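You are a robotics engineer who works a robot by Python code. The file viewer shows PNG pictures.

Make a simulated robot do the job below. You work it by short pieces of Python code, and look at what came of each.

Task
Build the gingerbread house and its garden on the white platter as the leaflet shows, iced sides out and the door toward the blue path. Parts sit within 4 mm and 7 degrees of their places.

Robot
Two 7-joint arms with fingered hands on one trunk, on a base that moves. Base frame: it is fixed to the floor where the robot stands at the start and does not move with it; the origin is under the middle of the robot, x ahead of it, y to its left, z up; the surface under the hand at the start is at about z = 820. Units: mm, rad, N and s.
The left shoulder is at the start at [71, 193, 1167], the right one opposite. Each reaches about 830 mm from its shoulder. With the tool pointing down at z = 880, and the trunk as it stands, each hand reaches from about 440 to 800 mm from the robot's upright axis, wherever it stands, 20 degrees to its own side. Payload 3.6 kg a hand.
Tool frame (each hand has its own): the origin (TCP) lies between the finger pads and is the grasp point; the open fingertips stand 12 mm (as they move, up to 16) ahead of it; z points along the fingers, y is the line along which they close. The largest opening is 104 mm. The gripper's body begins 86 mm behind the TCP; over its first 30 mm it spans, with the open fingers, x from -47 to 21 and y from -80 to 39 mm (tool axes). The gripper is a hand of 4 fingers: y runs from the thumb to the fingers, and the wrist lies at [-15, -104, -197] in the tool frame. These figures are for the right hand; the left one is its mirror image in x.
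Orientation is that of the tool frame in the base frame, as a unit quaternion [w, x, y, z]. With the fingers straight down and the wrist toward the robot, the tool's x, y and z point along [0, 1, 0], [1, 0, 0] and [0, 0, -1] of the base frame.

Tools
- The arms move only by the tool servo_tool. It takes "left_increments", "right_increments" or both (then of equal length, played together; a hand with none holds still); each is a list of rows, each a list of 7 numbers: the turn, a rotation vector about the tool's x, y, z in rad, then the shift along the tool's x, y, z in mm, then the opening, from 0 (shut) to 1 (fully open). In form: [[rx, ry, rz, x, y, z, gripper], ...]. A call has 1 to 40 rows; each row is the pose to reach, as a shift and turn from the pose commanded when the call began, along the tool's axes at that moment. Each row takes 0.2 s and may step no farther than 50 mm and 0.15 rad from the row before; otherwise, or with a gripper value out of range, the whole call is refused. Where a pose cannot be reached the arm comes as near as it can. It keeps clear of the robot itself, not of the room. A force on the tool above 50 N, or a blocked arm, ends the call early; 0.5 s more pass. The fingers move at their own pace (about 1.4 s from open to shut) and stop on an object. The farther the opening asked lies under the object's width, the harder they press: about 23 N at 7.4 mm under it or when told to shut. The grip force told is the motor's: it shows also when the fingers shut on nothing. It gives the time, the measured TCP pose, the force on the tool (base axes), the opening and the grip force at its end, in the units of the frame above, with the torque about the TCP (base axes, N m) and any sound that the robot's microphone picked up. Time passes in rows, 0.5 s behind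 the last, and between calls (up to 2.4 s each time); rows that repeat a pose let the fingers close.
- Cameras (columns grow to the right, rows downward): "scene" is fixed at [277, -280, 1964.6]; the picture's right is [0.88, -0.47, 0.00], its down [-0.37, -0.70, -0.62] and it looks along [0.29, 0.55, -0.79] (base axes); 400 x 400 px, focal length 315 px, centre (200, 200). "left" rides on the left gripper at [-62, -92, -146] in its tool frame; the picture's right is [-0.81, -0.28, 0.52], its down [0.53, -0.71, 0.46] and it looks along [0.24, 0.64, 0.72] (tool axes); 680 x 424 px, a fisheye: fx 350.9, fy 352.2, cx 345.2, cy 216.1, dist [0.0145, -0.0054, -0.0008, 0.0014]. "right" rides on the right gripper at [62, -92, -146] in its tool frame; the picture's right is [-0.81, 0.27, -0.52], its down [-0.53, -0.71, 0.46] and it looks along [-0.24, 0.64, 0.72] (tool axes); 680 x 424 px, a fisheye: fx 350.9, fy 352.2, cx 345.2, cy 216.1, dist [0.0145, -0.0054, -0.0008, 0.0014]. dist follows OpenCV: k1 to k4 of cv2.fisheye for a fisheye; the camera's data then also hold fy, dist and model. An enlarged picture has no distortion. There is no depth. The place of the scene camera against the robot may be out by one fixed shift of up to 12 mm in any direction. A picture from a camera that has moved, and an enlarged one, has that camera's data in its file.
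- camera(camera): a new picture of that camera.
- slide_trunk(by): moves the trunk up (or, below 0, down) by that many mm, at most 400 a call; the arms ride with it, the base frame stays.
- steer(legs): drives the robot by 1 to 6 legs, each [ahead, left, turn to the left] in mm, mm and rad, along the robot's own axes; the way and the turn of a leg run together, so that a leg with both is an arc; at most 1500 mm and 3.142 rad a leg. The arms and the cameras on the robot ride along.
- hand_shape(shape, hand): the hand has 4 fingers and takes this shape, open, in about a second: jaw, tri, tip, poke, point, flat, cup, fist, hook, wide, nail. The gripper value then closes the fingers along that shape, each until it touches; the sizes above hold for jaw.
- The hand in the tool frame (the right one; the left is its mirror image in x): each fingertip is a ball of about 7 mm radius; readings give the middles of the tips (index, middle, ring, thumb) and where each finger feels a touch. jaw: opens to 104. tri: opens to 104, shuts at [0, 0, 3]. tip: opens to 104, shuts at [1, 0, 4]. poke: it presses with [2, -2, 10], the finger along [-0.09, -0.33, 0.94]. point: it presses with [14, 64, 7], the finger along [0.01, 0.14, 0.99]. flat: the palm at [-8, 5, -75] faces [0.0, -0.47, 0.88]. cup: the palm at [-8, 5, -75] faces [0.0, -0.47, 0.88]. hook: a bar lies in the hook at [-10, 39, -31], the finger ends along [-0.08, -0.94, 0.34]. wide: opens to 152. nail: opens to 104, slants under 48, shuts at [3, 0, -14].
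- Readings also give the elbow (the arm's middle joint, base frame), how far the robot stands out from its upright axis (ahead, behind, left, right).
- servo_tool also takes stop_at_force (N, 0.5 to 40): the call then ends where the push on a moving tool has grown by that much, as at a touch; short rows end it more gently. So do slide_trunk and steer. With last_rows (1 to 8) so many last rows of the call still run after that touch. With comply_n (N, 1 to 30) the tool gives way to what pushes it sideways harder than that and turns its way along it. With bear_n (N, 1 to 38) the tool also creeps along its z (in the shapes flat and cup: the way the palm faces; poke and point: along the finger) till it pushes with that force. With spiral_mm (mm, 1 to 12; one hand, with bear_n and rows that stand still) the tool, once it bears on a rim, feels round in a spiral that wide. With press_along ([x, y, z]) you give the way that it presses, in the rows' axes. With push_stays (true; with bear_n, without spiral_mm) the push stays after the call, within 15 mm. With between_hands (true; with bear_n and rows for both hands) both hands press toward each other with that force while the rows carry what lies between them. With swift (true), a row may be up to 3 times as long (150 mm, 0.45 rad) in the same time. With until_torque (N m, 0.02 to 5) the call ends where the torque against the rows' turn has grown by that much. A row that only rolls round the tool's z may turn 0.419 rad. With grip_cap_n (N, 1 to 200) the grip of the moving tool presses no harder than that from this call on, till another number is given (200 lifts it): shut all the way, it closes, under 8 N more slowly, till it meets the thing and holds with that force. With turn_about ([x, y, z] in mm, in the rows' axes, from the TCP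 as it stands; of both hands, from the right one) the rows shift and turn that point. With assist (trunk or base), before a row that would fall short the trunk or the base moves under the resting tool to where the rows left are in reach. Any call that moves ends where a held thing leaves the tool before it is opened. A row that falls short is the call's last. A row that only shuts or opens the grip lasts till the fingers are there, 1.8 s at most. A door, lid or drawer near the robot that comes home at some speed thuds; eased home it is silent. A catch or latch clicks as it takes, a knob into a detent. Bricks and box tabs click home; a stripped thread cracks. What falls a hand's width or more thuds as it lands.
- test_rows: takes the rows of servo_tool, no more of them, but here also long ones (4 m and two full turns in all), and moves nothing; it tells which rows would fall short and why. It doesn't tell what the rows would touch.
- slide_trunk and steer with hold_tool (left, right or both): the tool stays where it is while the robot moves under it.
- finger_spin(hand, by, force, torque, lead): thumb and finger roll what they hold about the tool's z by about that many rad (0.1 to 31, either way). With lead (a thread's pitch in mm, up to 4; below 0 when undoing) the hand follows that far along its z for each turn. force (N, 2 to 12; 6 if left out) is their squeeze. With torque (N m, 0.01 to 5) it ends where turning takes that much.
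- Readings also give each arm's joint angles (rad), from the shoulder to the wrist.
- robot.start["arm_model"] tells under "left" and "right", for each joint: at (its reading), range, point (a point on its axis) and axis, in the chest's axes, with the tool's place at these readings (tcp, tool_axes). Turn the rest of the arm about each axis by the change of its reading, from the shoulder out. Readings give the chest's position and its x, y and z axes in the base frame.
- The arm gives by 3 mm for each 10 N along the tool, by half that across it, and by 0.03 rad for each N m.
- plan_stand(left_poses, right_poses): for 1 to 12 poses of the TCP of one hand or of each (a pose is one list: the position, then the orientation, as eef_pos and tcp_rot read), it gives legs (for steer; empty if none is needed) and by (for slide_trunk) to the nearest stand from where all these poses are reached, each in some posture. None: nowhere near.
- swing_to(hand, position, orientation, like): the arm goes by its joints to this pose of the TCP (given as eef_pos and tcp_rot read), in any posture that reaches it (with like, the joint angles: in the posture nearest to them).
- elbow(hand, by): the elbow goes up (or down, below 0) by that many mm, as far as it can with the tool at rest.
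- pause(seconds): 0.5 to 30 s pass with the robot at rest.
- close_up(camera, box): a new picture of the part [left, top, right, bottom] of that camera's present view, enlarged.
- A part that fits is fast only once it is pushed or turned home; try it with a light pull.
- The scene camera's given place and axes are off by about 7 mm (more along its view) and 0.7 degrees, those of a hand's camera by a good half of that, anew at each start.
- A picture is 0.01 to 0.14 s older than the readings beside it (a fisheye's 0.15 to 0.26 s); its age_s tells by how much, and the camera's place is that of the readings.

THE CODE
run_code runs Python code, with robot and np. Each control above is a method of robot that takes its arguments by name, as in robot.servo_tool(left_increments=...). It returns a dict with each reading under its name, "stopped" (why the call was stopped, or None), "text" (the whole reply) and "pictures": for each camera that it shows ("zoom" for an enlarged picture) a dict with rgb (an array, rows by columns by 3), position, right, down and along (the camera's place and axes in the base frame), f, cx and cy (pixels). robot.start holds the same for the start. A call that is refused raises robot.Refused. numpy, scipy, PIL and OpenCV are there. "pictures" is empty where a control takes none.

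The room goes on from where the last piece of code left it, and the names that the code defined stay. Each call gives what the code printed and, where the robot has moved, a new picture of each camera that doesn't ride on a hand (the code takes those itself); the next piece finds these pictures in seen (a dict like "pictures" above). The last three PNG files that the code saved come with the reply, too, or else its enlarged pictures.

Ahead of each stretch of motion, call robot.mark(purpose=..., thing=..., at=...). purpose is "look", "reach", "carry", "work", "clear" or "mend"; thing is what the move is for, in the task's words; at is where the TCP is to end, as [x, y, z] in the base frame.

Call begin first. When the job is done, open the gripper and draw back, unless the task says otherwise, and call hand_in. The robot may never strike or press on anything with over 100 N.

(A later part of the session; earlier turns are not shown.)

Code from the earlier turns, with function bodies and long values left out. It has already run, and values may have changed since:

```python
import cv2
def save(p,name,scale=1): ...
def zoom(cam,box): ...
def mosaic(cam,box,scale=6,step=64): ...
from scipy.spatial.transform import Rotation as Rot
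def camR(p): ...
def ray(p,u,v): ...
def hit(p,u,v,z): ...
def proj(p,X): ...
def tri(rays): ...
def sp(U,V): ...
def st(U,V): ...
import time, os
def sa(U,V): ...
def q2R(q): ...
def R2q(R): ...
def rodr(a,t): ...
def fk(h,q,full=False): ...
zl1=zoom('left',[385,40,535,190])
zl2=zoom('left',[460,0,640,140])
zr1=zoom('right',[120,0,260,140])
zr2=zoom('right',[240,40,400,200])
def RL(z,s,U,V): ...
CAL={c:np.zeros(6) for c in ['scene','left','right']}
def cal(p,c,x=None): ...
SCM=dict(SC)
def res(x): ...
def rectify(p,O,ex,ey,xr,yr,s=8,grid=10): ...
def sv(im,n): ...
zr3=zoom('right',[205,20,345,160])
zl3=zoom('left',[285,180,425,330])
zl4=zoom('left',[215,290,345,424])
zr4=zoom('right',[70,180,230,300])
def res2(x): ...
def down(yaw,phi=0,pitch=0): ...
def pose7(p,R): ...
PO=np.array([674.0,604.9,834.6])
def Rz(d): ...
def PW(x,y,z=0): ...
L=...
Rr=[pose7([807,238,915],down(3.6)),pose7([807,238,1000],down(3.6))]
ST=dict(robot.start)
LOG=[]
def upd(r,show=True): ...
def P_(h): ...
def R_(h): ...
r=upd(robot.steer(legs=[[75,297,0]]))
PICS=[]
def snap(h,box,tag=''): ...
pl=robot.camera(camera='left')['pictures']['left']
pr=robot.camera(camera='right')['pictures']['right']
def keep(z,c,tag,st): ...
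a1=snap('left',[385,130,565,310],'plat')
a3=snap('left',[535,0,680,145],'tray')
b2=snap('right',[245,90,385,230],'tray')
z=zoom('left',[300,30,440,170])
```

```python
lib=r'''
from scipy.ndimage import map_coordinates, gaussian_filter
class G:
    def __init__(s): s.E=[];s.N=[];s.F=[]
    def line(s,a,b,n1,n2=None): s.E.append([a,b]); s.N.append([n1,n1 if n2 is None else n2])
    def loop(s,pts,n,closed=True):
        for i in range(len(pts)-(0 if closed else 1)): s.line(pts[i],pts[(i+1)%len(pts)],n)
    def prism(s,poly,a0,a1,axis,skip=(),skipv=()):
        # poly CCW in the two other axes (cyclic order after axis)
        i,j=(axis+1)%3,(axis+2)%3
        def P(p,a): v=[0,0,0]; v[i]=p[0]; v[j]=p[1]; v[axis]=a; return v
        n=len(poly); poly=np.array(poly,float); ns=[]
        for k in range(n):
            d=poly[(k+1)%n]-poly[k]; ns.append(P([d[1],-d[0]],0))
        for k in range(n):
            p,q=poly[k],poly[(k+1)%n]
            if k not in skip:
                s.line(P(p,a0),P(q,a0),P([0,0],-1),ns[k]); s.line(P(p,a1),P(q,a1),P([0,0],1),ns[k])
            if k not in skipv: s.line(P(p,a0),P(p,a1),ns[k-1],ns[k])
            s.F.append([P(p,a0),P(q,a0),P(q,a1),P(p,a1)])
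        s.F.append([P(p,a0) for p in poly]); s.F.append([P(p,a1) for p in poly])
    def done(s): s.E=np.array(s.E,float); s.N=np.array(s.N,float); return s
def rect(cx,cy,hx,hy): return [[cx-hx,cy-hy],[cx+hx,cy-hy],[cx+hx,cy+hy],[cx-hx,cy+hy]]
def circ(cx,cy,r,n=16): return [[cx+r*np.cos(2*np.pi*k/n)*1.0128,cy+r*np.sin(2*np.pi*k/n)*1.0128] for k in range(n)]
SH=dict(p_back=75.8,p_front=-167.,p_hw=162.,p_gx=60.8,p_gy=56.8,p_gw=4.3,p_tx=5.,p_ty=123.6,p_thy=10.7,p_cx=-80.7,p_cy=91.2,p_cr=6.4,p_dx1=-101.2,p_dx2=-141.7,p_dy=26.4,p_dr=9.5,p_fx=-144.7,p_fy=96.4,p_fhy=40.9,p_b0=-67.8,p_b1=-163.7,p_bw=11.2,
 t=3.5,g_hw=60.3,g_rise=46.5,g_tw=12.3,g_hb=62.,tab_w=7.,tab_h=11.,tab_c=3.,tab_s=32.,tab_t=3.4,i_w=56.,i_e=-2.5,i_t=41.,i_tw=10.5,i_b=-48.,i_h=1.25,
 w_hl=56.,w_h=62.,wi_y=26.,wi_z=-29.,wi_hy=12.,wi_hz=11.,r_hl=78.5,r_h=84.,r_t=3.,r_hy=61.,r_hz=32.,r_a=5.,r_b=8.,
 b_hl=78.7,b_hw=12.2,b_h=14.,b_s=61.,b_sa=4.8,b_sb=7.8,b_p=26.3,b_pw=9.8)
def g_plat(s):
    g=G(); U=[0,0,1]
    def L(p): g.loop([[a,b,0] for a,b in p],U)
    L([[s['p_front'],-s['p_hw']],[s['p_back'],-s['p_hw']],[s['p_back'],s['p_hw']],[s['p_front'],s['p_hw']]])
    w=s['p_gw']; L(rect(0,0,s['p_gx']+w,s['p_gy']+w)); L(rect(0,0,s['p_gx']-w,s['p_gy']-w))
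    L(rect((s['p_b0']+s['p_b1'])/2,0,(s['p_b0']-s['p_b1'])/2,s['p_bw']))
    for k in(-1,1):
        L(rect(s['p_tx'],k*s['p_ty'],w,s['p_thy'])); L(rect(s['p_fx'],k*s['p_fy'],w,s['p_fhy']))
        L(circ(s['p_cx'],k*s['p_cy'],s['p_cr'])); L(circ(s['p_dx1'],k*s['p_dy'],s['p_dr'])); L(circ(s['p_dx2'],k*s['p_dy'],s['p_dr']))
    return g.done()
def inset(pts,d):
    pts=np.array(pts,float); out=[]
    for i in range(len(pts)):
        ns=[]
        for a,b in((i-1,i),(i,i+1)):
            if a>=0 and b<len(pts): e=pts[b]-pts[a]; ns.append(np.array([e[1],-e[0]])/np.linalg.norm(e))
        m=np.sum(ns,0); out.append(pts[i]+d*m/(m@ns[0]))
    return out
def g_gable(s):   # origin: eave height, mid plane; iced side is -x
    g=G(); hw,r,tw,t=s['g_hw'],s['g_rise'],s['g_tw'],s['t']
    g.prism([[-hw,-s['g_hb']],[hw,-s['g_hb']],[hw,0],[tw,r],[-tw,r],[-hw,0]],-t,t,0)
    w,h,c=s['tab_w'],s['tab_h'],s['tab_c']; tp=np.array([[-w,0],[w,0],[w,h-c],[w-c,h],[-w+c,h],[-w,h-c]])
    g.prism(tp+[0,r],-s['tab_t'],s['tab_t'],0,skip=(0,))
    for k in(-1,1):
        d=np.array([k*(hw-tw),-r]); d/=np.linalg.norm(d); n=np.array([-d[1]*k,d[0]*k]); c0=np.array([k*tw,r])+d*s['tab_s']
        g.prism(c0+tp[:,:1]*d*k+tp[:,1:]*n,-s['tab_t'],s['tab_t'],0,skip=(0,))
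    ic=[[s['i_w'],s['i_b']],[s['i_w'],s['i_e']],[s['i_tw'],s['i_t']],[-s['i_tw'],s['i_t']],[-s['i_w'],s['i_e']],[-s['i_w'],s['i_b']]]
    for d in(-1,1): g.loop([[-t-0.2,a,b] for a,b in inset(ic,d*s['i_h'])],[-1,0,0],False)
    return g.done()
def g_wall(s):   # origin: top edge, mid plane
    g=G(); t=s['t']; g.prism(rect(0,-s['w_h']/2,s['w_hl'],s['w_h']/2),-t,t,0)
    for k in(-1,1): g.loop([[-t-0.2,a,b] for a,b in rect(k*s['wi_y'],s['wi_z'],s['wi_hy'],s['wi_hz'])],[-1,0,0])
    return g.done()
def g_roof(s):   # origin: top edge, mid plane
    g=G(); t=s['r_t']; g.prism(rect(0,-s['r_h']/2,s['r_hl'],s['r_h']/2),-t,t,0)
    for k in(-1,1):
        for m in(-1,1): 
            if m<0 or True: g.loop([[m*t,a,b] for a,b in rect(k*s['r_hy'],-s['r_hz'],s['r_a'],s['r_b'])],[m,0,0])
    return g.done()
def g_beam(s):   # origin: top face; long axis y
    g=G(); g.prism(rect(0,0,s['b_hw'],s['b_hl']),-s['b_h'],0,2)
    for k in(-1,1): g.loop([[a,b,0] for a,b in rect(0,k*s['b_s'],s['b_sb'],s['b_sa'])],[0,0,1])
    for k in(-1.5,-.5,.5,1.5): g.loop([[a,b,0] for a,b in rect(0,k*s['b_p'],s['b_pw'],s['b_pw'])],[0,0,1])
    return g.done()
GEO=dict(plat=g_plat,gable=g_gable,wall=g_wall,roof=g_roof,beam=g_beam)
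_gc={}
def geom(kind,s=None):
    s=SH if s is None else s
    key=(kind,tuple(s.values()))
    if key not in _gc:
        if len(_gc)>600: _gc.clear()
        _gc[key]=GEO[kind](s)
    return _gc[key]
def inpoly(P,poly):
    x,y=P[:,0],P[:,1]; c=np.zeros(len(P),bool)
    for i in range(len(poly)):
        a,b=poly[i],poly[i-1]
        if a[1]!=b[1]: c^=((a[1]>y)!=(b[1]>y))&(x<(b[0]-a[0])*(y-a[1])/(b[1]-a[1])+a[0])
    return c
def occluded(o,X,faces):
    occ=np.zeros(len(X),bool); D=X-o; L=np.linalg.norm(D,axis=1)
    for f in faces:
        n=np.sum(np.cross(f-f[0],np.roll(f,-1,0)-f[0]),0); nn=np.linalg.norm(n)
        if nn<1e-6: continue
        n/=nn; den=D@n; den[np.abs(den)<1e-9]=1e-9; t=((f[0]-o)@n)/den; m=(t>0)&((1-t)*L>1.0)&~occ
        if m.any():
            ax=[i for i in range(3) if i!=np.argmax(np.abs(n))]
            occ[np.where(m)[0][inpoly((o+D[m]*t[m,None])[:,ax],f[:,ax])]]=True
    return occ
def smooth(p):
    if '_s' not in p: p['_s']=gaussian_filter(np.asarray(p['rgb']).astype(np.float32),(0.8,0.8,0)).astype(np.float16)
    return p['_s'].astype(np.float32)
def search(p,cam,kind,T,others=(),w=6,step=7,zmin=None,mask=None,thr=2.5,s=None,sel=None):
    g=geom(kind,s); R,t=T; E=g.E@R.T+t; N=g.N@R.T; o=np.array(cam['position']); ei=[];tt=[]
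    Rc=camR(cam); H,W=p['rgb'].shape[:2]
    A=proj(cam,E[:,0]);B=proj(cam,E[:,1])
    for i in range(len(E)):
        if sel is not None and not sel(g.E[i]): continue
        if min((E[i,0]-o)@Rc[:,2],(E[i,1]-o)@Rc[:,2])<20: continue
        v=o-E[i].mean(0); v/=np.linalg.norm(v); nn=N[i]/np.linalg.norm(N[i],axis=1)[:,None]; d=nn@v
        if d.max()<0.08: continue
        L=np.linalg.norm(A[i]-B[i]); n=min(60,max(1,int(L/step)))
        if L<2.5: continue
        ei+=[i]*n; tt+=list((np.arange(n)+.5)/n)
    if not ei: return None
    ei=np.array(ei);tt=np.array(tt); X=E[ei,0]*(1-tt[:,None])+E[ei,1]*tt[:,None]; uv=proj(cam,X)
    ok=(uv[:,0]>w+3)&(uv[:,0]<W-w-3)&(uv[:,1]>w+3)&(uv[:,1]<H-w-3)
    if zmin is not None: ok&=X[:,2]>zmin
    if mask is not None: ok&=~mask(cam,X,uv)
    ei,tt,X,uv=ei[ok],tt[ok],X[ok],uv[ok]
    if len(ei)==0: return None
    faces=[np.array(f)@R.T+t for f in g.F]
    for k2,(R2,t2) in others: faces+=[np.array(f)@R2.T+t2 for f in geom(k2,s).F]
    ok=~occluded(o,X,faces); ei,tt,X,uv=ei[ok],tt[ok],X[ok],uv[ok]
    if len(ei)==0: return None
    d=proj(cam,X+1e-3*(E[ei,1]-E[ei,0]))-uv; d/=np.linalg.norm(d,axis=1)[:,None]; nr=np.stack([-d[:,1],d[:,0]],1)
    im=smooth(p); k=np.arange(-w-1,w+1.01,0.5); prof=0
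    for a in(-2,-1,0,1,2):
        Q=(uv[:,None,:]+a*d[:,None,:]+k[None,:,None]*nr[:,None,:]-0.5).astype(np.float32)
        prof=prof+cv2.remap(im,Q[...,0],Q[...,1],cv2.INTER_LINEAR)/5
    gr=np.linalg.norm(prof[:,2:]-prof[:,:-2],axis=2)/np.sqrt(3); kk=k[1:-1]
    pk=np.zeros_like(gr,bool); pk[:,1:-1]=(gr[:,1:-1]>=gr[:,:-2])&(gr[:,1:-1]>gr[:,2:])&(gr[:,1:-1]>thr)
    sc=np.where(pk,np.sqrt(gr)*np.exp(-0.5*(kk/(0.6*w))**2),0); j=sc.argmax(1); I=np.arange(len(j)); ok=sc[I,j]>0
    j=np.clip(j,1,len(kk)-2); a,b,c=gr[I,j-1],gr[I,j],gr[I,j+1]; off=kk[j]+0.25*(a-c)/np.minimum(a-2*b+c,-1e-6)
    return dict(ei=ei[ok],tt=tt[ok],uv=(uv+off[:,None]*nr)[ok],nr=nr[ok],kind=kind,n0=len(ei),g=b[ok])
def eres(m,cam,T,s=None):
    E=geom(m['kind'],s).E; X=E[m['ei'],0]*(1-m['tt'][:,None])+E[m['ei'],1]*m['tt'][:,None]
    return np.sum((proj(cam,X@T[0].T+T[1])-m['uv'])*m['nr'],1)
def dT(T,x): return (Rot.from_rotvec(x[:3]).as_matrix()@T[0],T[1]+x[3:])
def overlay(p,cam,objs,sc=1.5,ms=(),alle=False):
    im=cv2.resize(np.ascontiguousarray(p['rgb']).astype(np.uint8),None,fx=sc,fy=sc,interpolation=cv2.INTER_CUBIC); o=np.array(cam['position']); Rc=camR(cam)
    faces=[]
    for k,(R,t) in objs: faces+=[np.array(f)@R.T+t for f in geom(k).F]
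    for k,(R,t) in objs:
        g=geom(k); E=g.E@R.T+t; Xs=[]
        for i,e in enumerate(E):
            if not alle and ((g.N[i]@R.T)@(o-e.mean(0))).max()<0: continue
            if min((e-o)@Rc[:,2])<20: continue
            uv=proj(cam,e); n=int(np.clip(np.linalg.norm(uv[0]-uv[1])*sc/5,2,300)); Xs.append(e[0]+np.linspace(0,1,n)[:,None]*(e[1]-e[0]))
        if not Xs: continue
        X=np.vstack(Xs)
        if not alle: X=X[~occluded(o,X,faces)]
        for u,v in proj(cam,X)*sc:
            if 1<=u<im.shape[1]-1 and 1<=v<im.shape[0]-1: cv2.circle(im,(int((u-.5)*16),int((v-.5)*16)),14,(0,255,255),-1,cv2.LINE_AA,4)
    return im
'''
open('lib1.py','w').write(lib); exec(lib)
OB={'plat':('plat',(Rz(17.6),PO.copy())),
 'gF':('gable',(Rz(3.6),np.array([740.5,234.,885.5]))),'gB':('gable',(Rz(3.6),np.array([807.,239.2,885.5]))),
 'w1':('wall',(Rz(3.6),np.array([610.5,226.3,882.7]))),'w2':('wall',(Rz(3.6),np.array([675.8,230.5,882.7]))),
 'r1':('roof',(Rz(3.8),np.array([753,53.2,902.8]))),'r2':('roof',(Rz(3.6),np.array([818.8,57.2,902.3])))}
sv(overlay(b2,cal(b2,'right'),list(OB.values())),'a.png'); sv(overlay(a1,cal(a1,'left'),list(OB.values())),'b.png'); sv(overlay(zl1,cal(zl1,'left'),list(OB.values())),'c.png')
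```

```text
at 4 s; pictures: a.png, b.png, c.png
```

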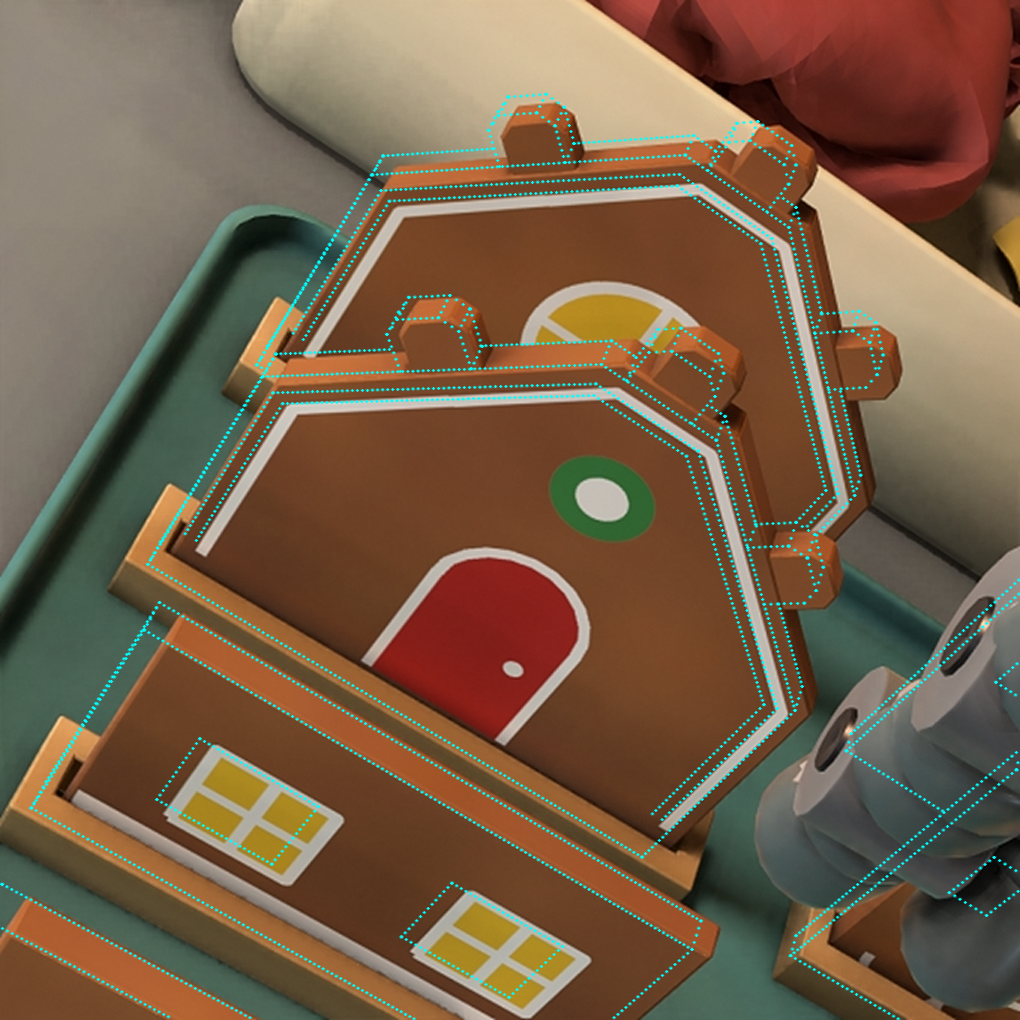

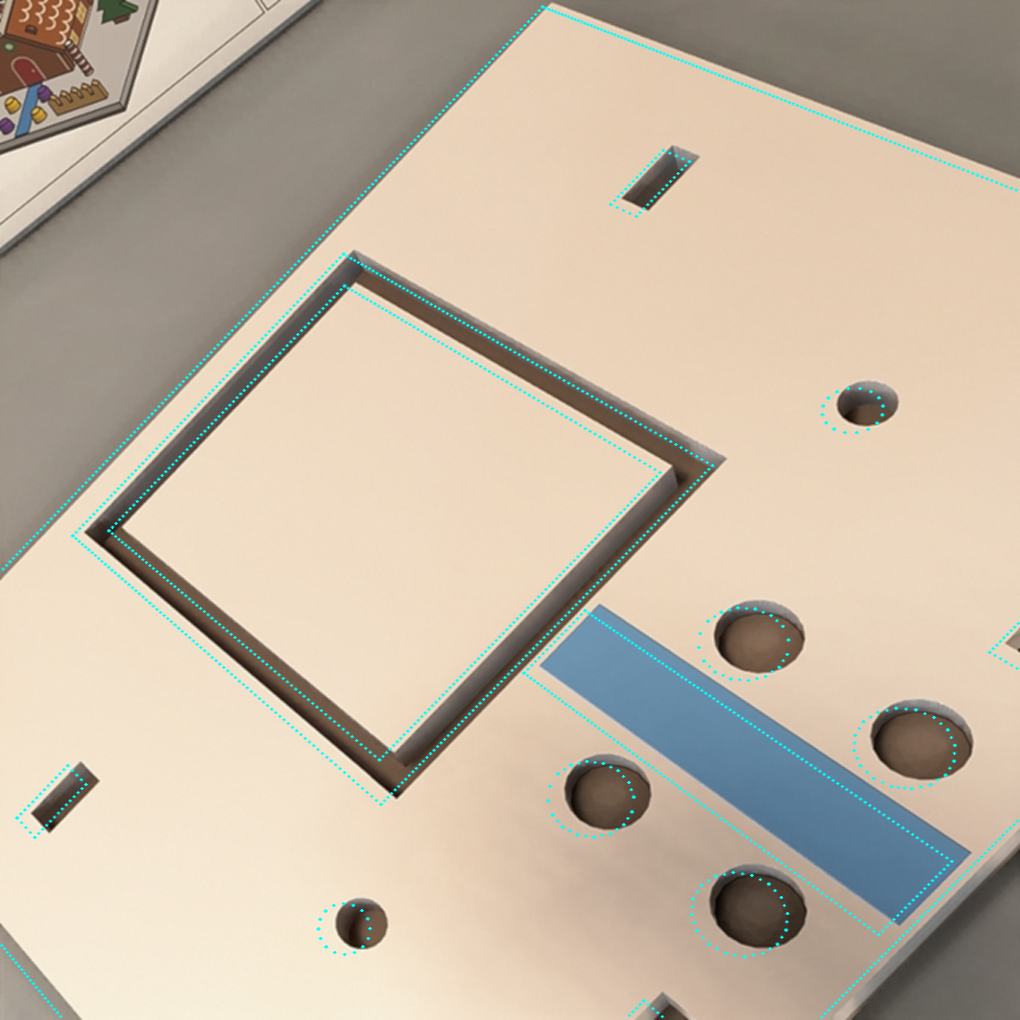

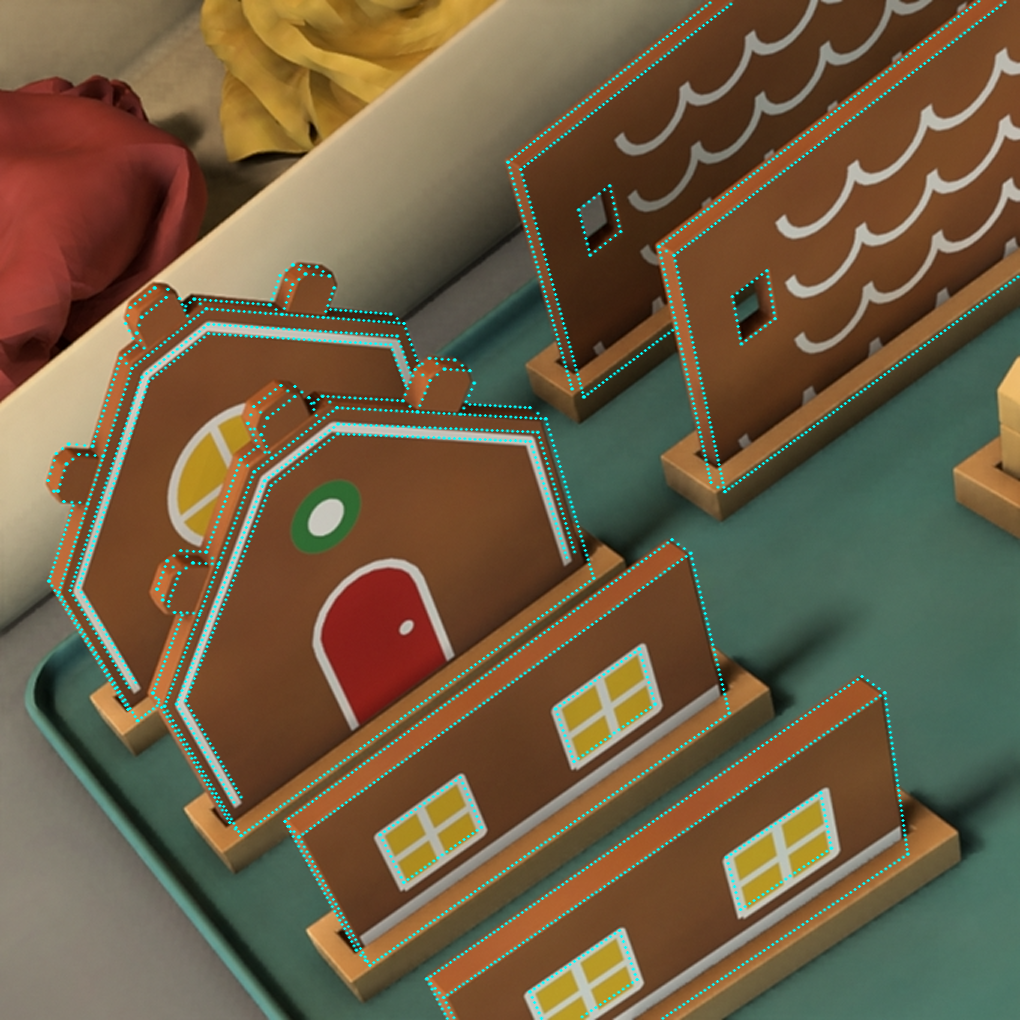

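```python
lib=r'''
def vis_pts(p,cam,objs,step=8,zmin=None,mask=None):
    U=[];Nn=[]
    for i,(k,T) in enumerate(objs):
        m=search(p,cam,k,T,others=objs[:i]+objs[i+1:],w=1,step=step,zmin=zmin,mask=mask,thr=-1)
        if m is None or len(m['ei'])==0: continue
        U.append(m['uv']);Nn.append(m['nr'])
    return (np.vstack(U),np.vstack(Nn)) if U else (None,None)
def model_pts(p,cam,objs,others=(),step=6,zmin=None,mask=None):
    o=np.array(cam['position']); Rc=camR(cam); Xs=[];Ds=[];faces=[]
    for k,(R,t) in list(objs)+list(others): faces+=[np.array(f)@R.T+t for f in geom(k).F]
    for k,(R,t) in objs:
        g=geom(k); E=g.E@R.T+t; A=proj(cam,E[:,0]);B=proj(cam,E[:,1])
        for i,e in enumerate(E):
            if ((g.N[i]@R.T)@(o-e.mean(0))).max()<0 or min((e-o)@Rc[:,2])<20: continue
            n=int(np.clip(np.linalg.norm(A[i]-B[i])/step,1,50)); Xs.append(e[0]+((np.arange(n)+.5)/n)[:,None]*(e[1]-e[0])); d=(B[i]-A[i]); Ds.append(np.tile(d/max(1e-6,np.linalg.norm(d)),(n,1)))
    if not Xs: return np.zeros((0,3)),np.zeros((0,2)),np.zeros((0,2))
    X=np.vstack(Xs);D=np.vstack(Ds); uv=proj(cam,X); H,W=p['rgb'].shape[:2]
    ok=(uv[:,0]>3)&(uv[:,0]<W-3)&(uv[:,1]>3)&(uv[:,1]<H-3)
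    if zmin is not None: ok&=X[:,2]>zmin
    if mask is not None: ok&=~mask(cam,X,uv)
    X,D,uv=X[ok],D[ok],uv[ok]; ok=~occluded(o,X,faces); return X[ok],uv[ok],np.stack([-D[ok,1],D[ok,0]],1)
def coarse(p,cam,objs,others=(),r=24,zmin=None,mask=None):
    X,uv,nr=model_pts(p,cam,objs,others,zmin=zmin,mask=mask)
    if len(X)<8: return None,None
    im=cv2.GaussianBlur(smooth(p),(0,0),1.2); gx=cv2.Sobel(im,cv2.CV_32F,1,0)/8; gy=cv2.Sobel(im,cv2.CV_32F,0,1)/8
    sh=np.array([[a,b] for a in np.arange(-r,r+.1,1.5) for b in np.arange(-r,r+.1,1.5)])
    Q=(uv[None]+sh[:,None]-.5).astype(np.float32)
    gg=cv2.remap(gx,Q[...,0],Q[...,1],cv2.INTER_LINEAR)*nr[None,:,:1]+cv2.remap(gy,Q[...,0],Q[...,1],cv2.INTER_LINEAR)*nr[None,:,1:]
    sc=np.sqrt(np.minimum(np.linalg.norm(gg,axis=2),25)).mean(1)*(1-0.08*np.sum(sh**2,1)/r**2)
    return sh[sc.argmax()],X.mean(0)
def gn(f,x,it=6,nrob=None,c=0.8,eps=None):
    x=np.array(x,float); eps=np.full(len(x),1e-4) if eps is None else eps
    for _ in range(it):
        r=f(x); J=np.stack([(f(x+np.eye(len(x))[i]*eps[i])-r)/eps[i] for i in range(len(x))],1)
        w=np.ones(len(r)); w[:nrob]=1/(1+(r[:nrob]/c)**2)
        Hh=J.T@(J*w[:,None]); x=x-np.linalg.solve(Hh,J.T@(w*r))
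    return x,Hh
def fit(views,objs,others=(),sig=(.03,.03,.03,5,5,5),r=20,zmin=None,mask=None,ws=(8,5,3,3),piv=None,quiet=False,name='',sel=None):
    """moves the group objs rigidly so that it fits views [(pic,cam)]; returns new objs and the motion"""
    piv=np.array(objs[0][1][1] if piv is None else piv); sig=np.array(sig,float)
    def mv(x):
        R=Rot.from_rotvec(x[:3]).as_matrix(); return [(k,(R@T[0],R@(T[1]-piv)+piv+x[3:])) for k,T in objs]
    x=np.zeros(6)
    if r:
        A=[];b=[]
        for p,cam in views:
            sh,c=coarse(p,cam,objs,others,r,zmin,mask)
            if sh is None: continue
            u0=proj(cam,c)[0]; A.append(np.stack([proj(cam,c+np.eye(3)[i])[0]-u0 for i in range(3)],1)); b.append(sh)
        if A: x[3:]=np.linalg.lstsq(np.vstack(A+[np.diag(1/sig[3:])]),np.r_[np.concatenate(b),0,0,0],rcond=None)[0]
    for w in ws:
        ob=mv(x); MS=[]
        for p,cam in views:
            for i,(k,T) in enumerate(ob):
                m=search(p,cam,k,T,others=list(others)+ob[:i]+ob[i+1:],w=w,zmin=zmin,mask=mask,sel=sel)
                if m is not None and len(m['ei']): MS.append((m,cam,i,p))
        n=sum(len(m[0]['ei']) for m in MS)
        def f(x):
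            ob=mv(x); return np.concatenate([eres(m,cam,ob[i][1]) for m,cam,i,p in MS]+[2*x/sig])
        x,Hh=gn(f,x,it=4,nrob=n,c=max(0.7,w/4))
    rr=f(x)[:n]; sd=2*np.sqrt(np.diag(np.linalg.inv(Hh)))
    if not quiet: print('fit',name,'n',n,'of',sum(m[0]['n0'] for m in MS),'med %.2f inl %.2f'%(np.median(np.abs(rr)),np.mean(np.abs(rr)<1)),'rot',np.degrees(x[:3]),'t',x[3:],'sd',np.degrees(sd[:3]),sd[3:])
    fit.MS=MS; fit.x=x; fit.q=np.mean(np.abs(rr)<1); fit.piv=piv
    return mv(x)
'''
open('lib2.py','w').write(lib); exec(lib)
SCM.update(cam='scene',tag='tray',clock=0.0); 
s3=snap('scene',[215,208,281,274],'tray'); s4=snap('scene',[250,232,316,298],'tray')
for p in PICS:
    if p['cam']!='scene': print(p['cam'],p['clock'],(p['position']-p['tcp'])@p['Rt'],p['along']@p['Rt']*100)
MATCH={}
def match_all(p,names,r=20):
    cam=cal(p,p['cam']); out=[]
    ob=fit([(p,cam)],[OB[n] for n in names],zmin=None if names==['plat'] else 836,r=r,name=p['cam']+p['tag'],sig=(.01,.01,.01,5,5,5))
    for i,n in enumerate(names):
        try:
            o2=fit([(p,cam)],[ob[i]],others=ob[:i]+ob[i+1:],zmin=None if n=='plat' else 836,r=0,ws=(5,3,3),sig=(.015,.015,.015,1.5,1.5,1.5),quiet=True)
        except Exception as e: continue
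        m=fit.MS[0][0]
        if len(m['ei'])>25: out.append((n,m)); print('   ',n,len(m['ei']),round(fit.q,2),end='')
    print(); return out
for i,p in enumerate(PICS):
    if p['tag']=='plat': MATCH[i]=match_all(p,['plat'])
    elif p['tag'] in('tray','roof','tray2'): MATCH[i]=match_all(p,['gF','gB','w1','w2','r1','r2'])
```

```text
left 0.0 [ -61.89  -91.11 -146.36] [24.14 64.58 72.43]
left 0.0 [ -61.89  -91.11 -146.36] [24.14 64.58 72.43]
left 0.0 [ -61.89  -91.11 -146.36] [24.14 64.58 72.43]
left 0.0 [ -61.89  -91.11 -146.36] [24.14 64.58 72.43]
right 0.0 [  62.   -93.2 -146.1] [-24.46  64.41  72.47]
right 0.0 [  62.   -93.2 -146.1] [-24.46  64.41  72.47]
right 0.0 [  62.   -93.2 -146.1] [-24.46  64.41  72.47]
right 0.0 [  62.   -93.2 -146.1] [-24.46  64.41  72.47]
left 3.5 [ -61.89  -90.61 -145.66] [24.12 64.57 72.44]
left 3.5 [ -61.89  -90.61 -145.66] [24.12 64.57 72.44]
left 3.5 [ -61.89  -90.61 -145.66] [24.12 64.57 72.44]
right 3.5 [  62.9  -94.1 -146.9] [-24.54  64.43  72.44]
right 3.5 [  62.9  -94.1 -146.9] [-24.54  64.43  72.44]
right 3.5 [  62.9  -94.1 -146.9] [-24.54  64.43  72.44]
fit lefttray n 1147 of 1177 med 0.99 inl 0.50 rot [ 0.02  0.12 -0.11] t [-0.73  0.86  1.4 ] sd [0.07 0.08 0.05] [0.27 0.1  0.25]
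    gF 316 0.76    gB 280 0.58    w1 157 0.61    w2 169 0.62    r1 122 0.56    r2 98 0.64
fit lefttray2 n 404 of 406 med 0.54 inl 0.89 rot [ 0.04  0.02 -0.05] t [-1.89  1.53  2.33] sd [0.16 0.2  0.09] [0.89 0.42 0.98]
    gF 40 1.0numpy/_core/fromnumeric.py:3860: RuntimeWarning: Mean of empty slice.
  return _methods._mean(a, axis=axis, dtype=dtype,
numpy/_core/_methods.py:144: RuntimeWarning: invalid value encountered in scalar divide
  ret = ret.dtype.type(ret / rcount)
Traceback (most recent call last):
  File "code19", line 86, in <module>
    elif p['tag'] in('tray','roof','tray2'): MATCH[i]=match_all(p,['gF','gB','w1','w2','r1','r2'])
                                                      ~~~~~~~~~^^^^^^^^^^^^^^^^^^^^^^^^^^^^^^^^^^^
  File "code19", line 81, in match_all
    m=fit.MS[0][0]
      ~~~~~~^^^
IndexError: list index out of range
at 4 s; pictures: 128_zoom.png, 129_zoom.png
```

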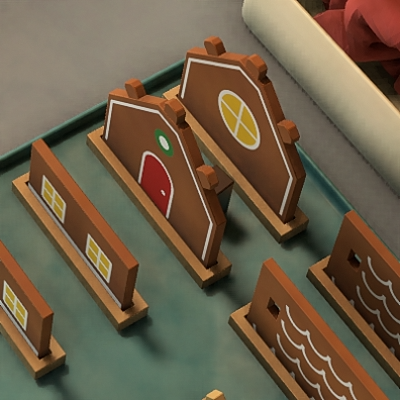

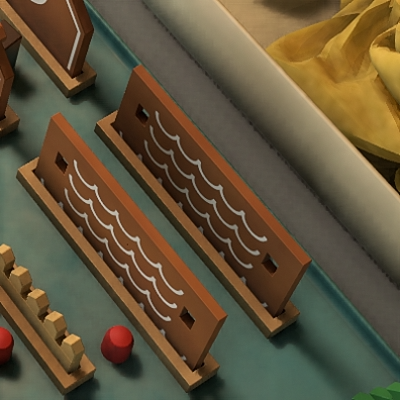

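```python
import warnings; warnings.filterwarnings('ignore')
def match_all(p,names,r=20):
    cam=cal(p,p['cam']); out=[]
    ob=fit([(p,cam)],[OB[n] for n in names],zmin=None if names==['plat'] else 836,r=r,name=p['cam']+p['tag'],sig=(.01,.01,.01,5,5,5),quiet=True)
    for i,n in enumerate(names):
        o2=fit([(p,cam)],[ob[i]],others=ob[:i]+ob[i+1:],zmin=None if n=='plat' else 836,r=0,ws=(5,3,3),sig=(.015,.015,.015,1.5,1.5,1.5),quiet=True)
        if not fit.MS: continue
        m=fit.MS[0][0]
        if len(m['ei'])>45: out.append((n,m)); print('   ',n,len(m['ei']),round(fit.q,2),end='')
    print(' <-',p['cam'],p['clock']); return out
for i,p in enumerate(PICS):
    if p['tag']=='plat': MATCH[i]=match_all(p,['plat'])
    elif p['tag'] in('tray','roof','tray2'): MATCH[i]=match_all(p,['gF','gB','w1','w2','r1','r2'])
lib=r'''
OFF={0:np.zeros(3),1:np.zeros(3)}; STC={0:np.array([0.,0,0]),1:np.array([77.,298,0])}   # per stand: dx, dy, dyaw about the stand's place
NOI={}
def wcam(p,C=None,off=None,noi=None):
    c=p['cam']; q=cal(p,c,None if C is None else C)
    if c=='scene': return q
    noi=NOI.get((c,p['clock'])) if noi is None else noi
    if noi is not None: q=cal(q,c,noi)
    s=p['stand']; off=OFF[s] if off is None else off; R=Rot.from_rotvec([0,0,off[2]]).as_matrix()
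    q['position']=R@(q['position']-STC[s])+STC[s]+[off[0],off[1],0]
    for k in('right','down','along'): q[k]=R@q[k]
    return q
def BA(MATCH,shape=(),it=4,fixstand=1,nsig=(.0005,.0005,.0005,.4,.4,.4),fixobj=(),verbose=True):
    V={};SG={};MU={}
    def add(k,v,s,mu=None): V[k]=np.array(v,float);SG[k]=np.array(s,float);MU[k]=np.zeros(len(V[k])) if mu is None else np.array(mu,float)
    add('scene',CAL['scene'],[.007,.007,.007,8,8,10])
    for c in('left','right'): add(c,CAL[c],[.004,.004,.004,2.3,2.3,2.3])
    items=[]
    for i,l in MATCH.items():
        p=PICS[i]; keys=[p['cam']]
        if p['cam']!='scene':
            k=(p['cam'],p['clock']); add(k,NOI.get(k,np.zeros(6)),nsig); keys.append(k)
            k=('st',p['stand']); add(k,OFF[p['stand']],[1e-3,1e-3,1e-6] if p['stand']==fixstand else [5,5,.006]); keys.append(k)
        for n,m in l:
            rv=Rot.from_matrix(OB[n][1][0]).as_rotvec()
            if n=='plat': add(('o',n),np.zeros(6),[1e-4,1e-4,.1,50,50,50])
            else: add(('o',n),np.zeros(6),[.05,.05,.1,50,50,50])
            items.append((p,n,m,keys+[('o',n),'sh']))
    add('sh',[SH[k] for k in shape],[1.0]*len(shape),[SH[k] for k in shape])
    idx={};c=0
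    for k in V: idx[k]=np.arange(c,c+len(V[k])); c+=len(V[k])
    x=np.concatenate(list(V.values())); mu=np.concatenate(list(MU.values())); sg=np.concatenate(list(SG.values()))
    def rf(x,it_):
        p,n,m,keys=it_; s=dict(SH); s.update(zip(shape,x[idx['sh']]))
        cam=wcam(p,x[idx[keys[0]]]) if p['cam']=='scene' else wcam(p,x[idx[keys[0]]],x[idx[keys[2]]],x[idx[keys[1]]])
        return eres(m,cam,dT(OB[n][1],x[idx[('o',n)]]),s)
    pre={'plat':('p_',),'gable':('g_','t','i_'),'wall':('w','t'),'roof':('r_',),'beam':('b_',)}
    for _ in range(it):
        Hh=np.diag(1/sg**2); g=(x-mu)/sg**2; allr=[]
        for it_ in items:
            r=rf(x,it_); I=np.concatenate([idx[k] for k in it_[3][:-1]]+[[j for j,nm in zip(idx['sh'],shape) if nm.startswith(pre.get(it_[2]['kind'],('',)))]]).astype(int)
            J=np.zeros((len(r),len(I)))
            for a,j in enumerate(I): x2=x.copy(); x2[j]+=1e-4; J[:,a]=(rf(x2,it_)-r)/1e-4
            w=1/(1+(r/0.7)**2)/1.5**2; Hh[np.ix_(I,I)]+=J.T@(J*w[:,None]); g[I]+=J.T@(w*r); allr.append(r)
        x=x-np.linalg.solve(Hh,g)
    sd=np.sqrt(np.diag(np.linalg.inv(Hh)))
    for k in V:
        v=x[idx[k]]
        if k in CAL: CAL[k]=v; verbose and print(k,np.degrees(v[:3]),v[3:],'sd',np.degrees(sd[idx[k]][:3]),sd[idx[k]][3:])
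        elif k=='sh': SH.update({a:float(b) for a,b in zip(shape,v)}); verbose and print({a:round(float(b),2) for a,b in zip(shape,v)})
        elif k[0]=='st': OFF[k[1]]=v; verbose and print(k,v[:2],np.degrees(v[2]))
        elif k[0]=='o': OB[k[1]]=(OB[k[1]][0],dT(OB[k[1]][1],v)); verbose and print(k[1],OB[k[1]][1][1],Rot.from_matrix(OB[k[1]][1][0]).as_euler('xyz',degrees=True),sd[idx[k]][3:])
        else: NOI[k]=v; verbose and print(k,np.degrees(v[:3]),v[3:])
    print('med',[round(float(np.median(np.abs(r))),2) for r in allr])
def rematch(MATCH,w=3):
    for i,l in MATCH.items():
        p=PICS[i]; cam=wcam(p); ns=[n for n,m in l]
        MATCH[i]=[(n,search(p,cam,OB[n][0],OB[n][1],others=[OB[k] for k in ns if k!=n],w=w,zmin=None if n=='plat' else 836)) for n in ns]
'''
open('lib3.py','w').write(lib); exec(lib)
for p in PICS: p['stand']=0 if p['clock']==0 else 1
shape=[k for k in SH if not k.startswith('b_') and k not in('g_hb','w_h','r_h','i_b')]
t0=time.time(); BA(MATCH,shape,it=5,verbose=False); rematch(MATCH,4); BA(MATCH,shape,it=3,verbose=False); rematch(MATCH,3); BA(MATCH,shape,it=3); print(time.time()-t0)
sv(overlay(b2,wcam(b2),list(OB.values())),'a.png'); sv(overlay(a1,wcam(a1),list(OB.values())),'b.png'); sv(overlay(PICS[0],wcam(PICS[0]),list(OB.values())),'c.png')
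```

```text
gF 316 0.76    gB 280 0.58    w1 157 0.61    w2 169 0.62    r1 122 0.56    r2 98 0.64 <- left 0.0
    w1 66 0.94    w2 54 0.85    r1 129 0.95    r2 116 0.97 <- left 0.0
    plat 310 0.97 <- left 0.0
    plat 207 0.97 <- left 0.0
    gF 358 0.77    gB 267 0.67    w1 145 0.52    w2 199 0.53    r1 68 0.68 <- right 0.0
    r1 152 0.62    r2 149 0.61 <- right 0.0
    gF 87 0.55    gB 96 0.75    r1 195 0.63    r2 179 0.61 <- right 0.0
    plat 630 1.0 <- left 3.5
    plat 393 1.0 <- left 3.5
    gF 139 0.75    gB 123 0.76    w1 99 0.9    w2 85 0.88    r1 117 0.98    r2 91 0.97 <- left 3.5
    plat 617 1.0 <- right 3.5
    gF 380 0.71    gB 342 0.5    w2 193 0.62 <- right 3.5
    w1 172 0.79    w2 198 0.63 <- right 3.5
    plat 455 0.99 <- scene 3.5
    plat 429 0.98 <- scene 3.5
    gF 168 0.73    gB 171 0.74    w2 86 0.94    r1 65 0.95 <- scene 3.5
    r1 109 0.85    r2 109 0.97 <- scene 3.5
med [0.17, 0.22, 0.15, 0.12, 0.08, 0.07, 0.08, 0.11, 0.1, 0.1, 0.11, 0.09, 0.22, 0.16, 0.12, 0.17, 0.1, 0.11, 0.12, 0.29, 0.12, 0.1, 0.11, 0.12, 0.08, 0.38, 0.36, 0.18, 0.2, 0.15, 0.11, 0.08, 0.23, 0.26, 0.13, 0.13, 0.15, 0.07, 0.06, 0.23, 0.23, 0.21, 0.15, 0.15, 0.16]
med [0.14, 0.18, 0.18, 0.16, 0.07, 0.06, 0.1, 0.09, 0.09, 0.09, 0.11, 0.09, 0.21, 0.16, 0.1, 0.2, 0.1, 0.11, 0.11, 0.19, 0.16, 0.1, 0.1, 0.12, 0.08, 0.45, 0.4, 0.23, 0.24, 0.15, 0.11, 0.08, 0.25, 0.25, 0.18, 0.21, 0.19, 0.07, 0.06, 0.25, 0.19, 0.17, 0.14, 0.16, 0.15]
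scene [ 0.05 -0.13 -0.04] [ 4.7   4.76 -1.47] sd [0.06 0.1  0.12] [2.65 2.1  2.68]
left [0.09 0.11 0.03] [-0.54  0.8  -5.3 ] sd [0.08 0.08 0.1 ] [1.65 1.66 1.64]
right [0.15 0.4  0.11] [-1.61 -1.49  4.72] sd [0.08 0.07 0.1 ] [1.63 1.64 1.63]
('left', 0.0) [ 0.02  0.02 -0.02] [-0.01 -0.15  0.09]
('st', 0) [ 0.37 -4.8 ] 0.1453572303868207
gF [742.44 231.29 886.91] [-0.   -0.01  3.76] [1.83 1.87 1.8 ]
gB [807.81 235.6  887.02] [-0.02 -0.03  3.69] [1.89 1.94 1.81]
w1 [611.86 222.85 883.74] [-0.07  0.41  3.74] [1.76 1.76 1.8 ]
w2 [677.26 227.29 883.96] [-0.35  0.4   3.48] [1.79 1.81 1.8 ]
r1 [754.3   49.9  905.09] [-0.01 -0.3   3.73] [2.   2.   1.79]
r2 [819.81  54.23 905.05] [ 0.02 -0.16  3.72] [2.05 2.07 1.8 ]
plat [674.43 601.05 835.32] [ 0.    0.   17.83] [1.79 1.79 1.84]
('right', 0.0) [ 0.01  0.01 -0.02] [ 0.06  0.01 -0.27]
('left', 3.5) [-0.02 -0.02  0.02] [-0.    0.17 -0.25]
('st', 1) [-0.  0.] -7.54005883155087e-09
('right', 3.5) [-0.01 -0.01  0.02] [-0.11 -0.05  0.42]
{'p_back': 75.79, 'p_front': -166.69, 'p_hw': 161.77, 'p_gx': 60.59, 'p_gy': 56.59, 'p_gw': 4.44, 'p_tx': 5.07, 'p_ty': 123.29, 'p_thy': 10.54, 'p_cx': -80.79, 'p_cy': 90.97, 'p_cr': 6.42, 'p_dx1': -101.02, 'p_dx2': -141.41, 'p_dy': 26.29, 'p_dr': 9.57, 'p_fx': -144.42, 'p_fy': 96.03, 'p_fhy': 40.86, 'p_b0': -67.51, 'p_b1': -163.6, 'p_bw': 11.15, 't': 4.1, 'g_hw': 60.13, 'g_rise': 48.13, 'g_tw': 11.9, 'tab_w': 6.69, 'tab_h': 11.17, 'tab_c': 2.82, 'tab_s': 34.06, 'tab_t': 3.62, 'i_w': 55.65, 'i_e': -2.97, 'i_t': 42.48, 'i_tw': 10.08, 'i_h': 1.26, 'w_hl': 55.62, 'wi_y': 25.01, 'wi_z': -28.24, 'wi_hy': 12.2, 'wi_hz': 12.01, 'r_hl': 78.56, 'r_t': 3.56, 'r_hy': 60.55, 'r_hz': 31.77, 'r_a': 4.93, 'r_b': 7.88}
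med [0.13, 0.16, 0.16, 0.13, 0.08, 0.06, 0.08, 0.1, 0.09, 0.09, 0.11, 0.1, 0.19, 0.16, 0.11, 0.19, 0.11, 0.12, 0.11, 0.18, 0.16, 0.11, 0.1, 0.12, 0.08, 0.4, 0.39, 0.24, 0.29, 0.16, 0.11, 0.08, 0.2, 0.21, 0.19, 0.14, 0.19, 0.07, 0.06, 0.24, 0.17, 0.15, 0.14, 0.15, 0.16]
9.062721729278564
at 4 s; pictures: a.png, b.png, c.png
```

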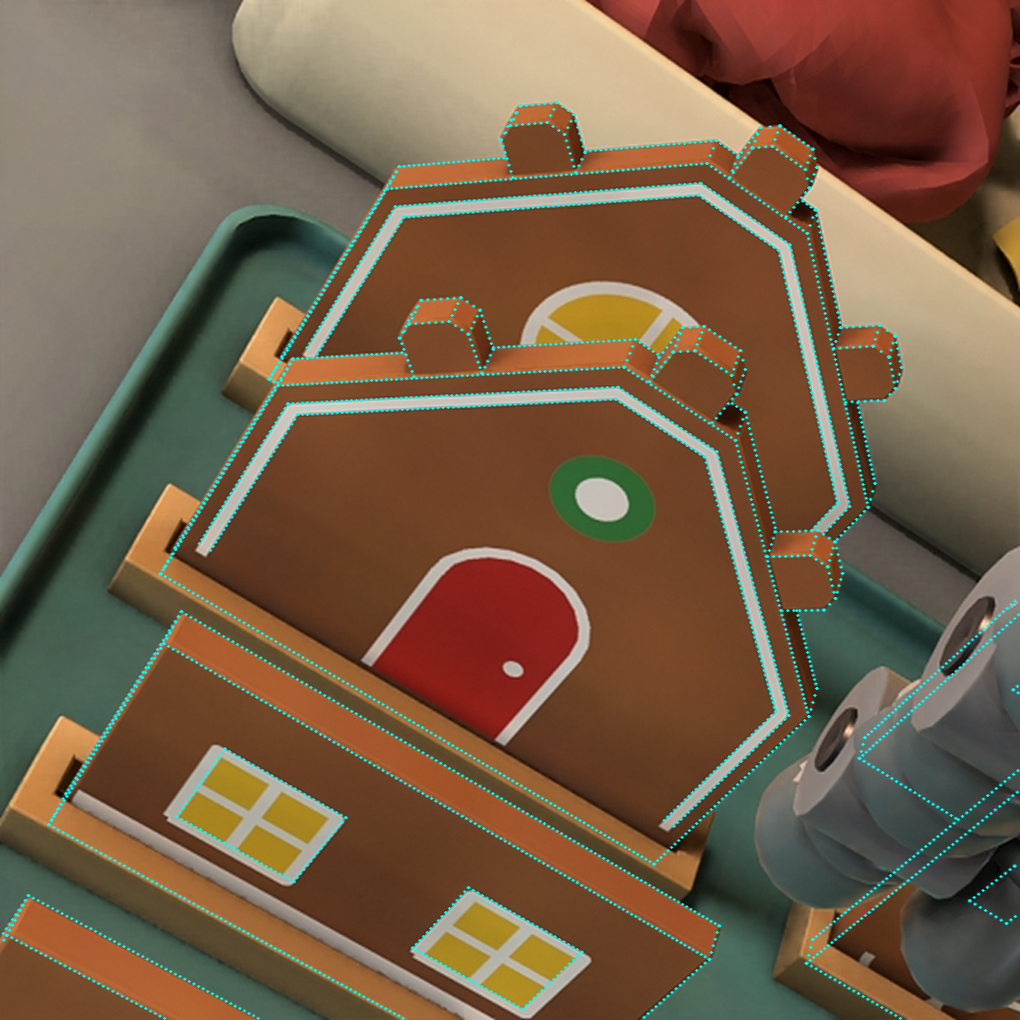

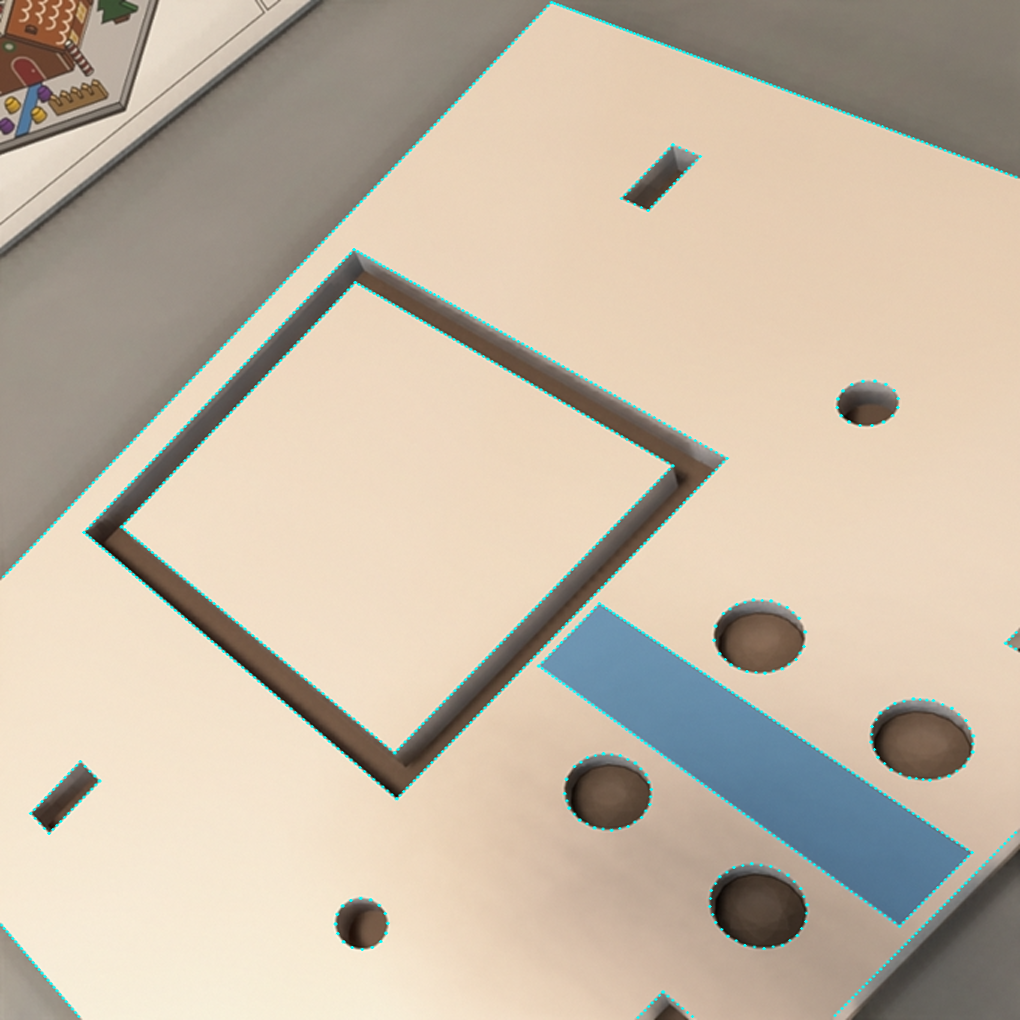

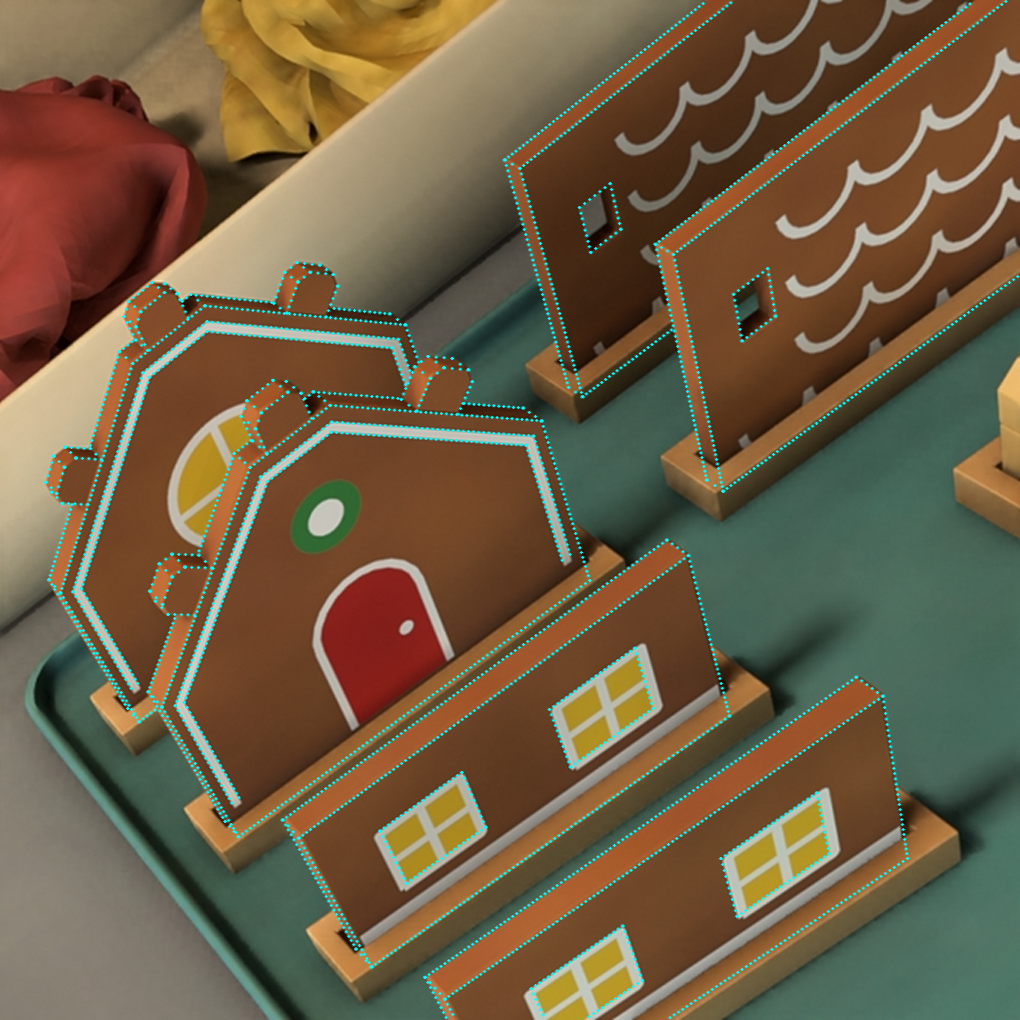

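```python
def tipshot(h,which,half=28):
    T=np.array(ST[h+'_fingertips']); Xw=T@R_(h).T+P_(h)
    p=robot.camera(camera=h)['pictures'][h]; uv=proj(p,Xw[which]); c=uv.mean(0); half=max(half,np.abs(uv-c).max()+28)
    b=[c[0]-half,c[1]-half,c[0]+half,c[1]+half]; b=[max(0,b[0]),max(0,b[1]),min(680,b[2]),min(424,b[3])]
    z=snap(h,b,'tips'); z['stand']=1; z['tips']=T; return z
def tipdraw(z,sc=1.0,rad=7):
    cam=cal(z,z['cam']); im=cv2.resize(z['rgb'].astype(np.uint8),None,fx=sc,fy=sc)
    im=np.clip(255*(im/255.)**0.7,0,255).astype(np.uint8)
    for X in z['tips']@z['Rt'].T+z['tcp']:
        d=X-cam['position']; d/=np.linalg.norm(d); a=np.cross(d,[0,0,1]); a/=np.linalg.norm(a); b=np.cross(d,a); th=np.linspace(0,2*np.pi,60)
        for u,v in proj(cam,X+rad*(np.cos(th)[:,None]*a+np.sin(th)[:,None]*b))*sc: cv2.circle(im,(int(u),int(v)),1,(0,255,255),-1)
    return im
TP={h:[tipshot(h,[0,1,2]),tipshot(h,[3],45)] for h in['left','right']}
sv(np.vstack([np.hstack([tipdraw(z) for z in TP[h]]) for h in TP]),'a.png')
z=zoom('scene',[85,90,165,170]); save(z,'b.png',2.5)
```

```text
at 4 s; pictures: a.png, b.png
```

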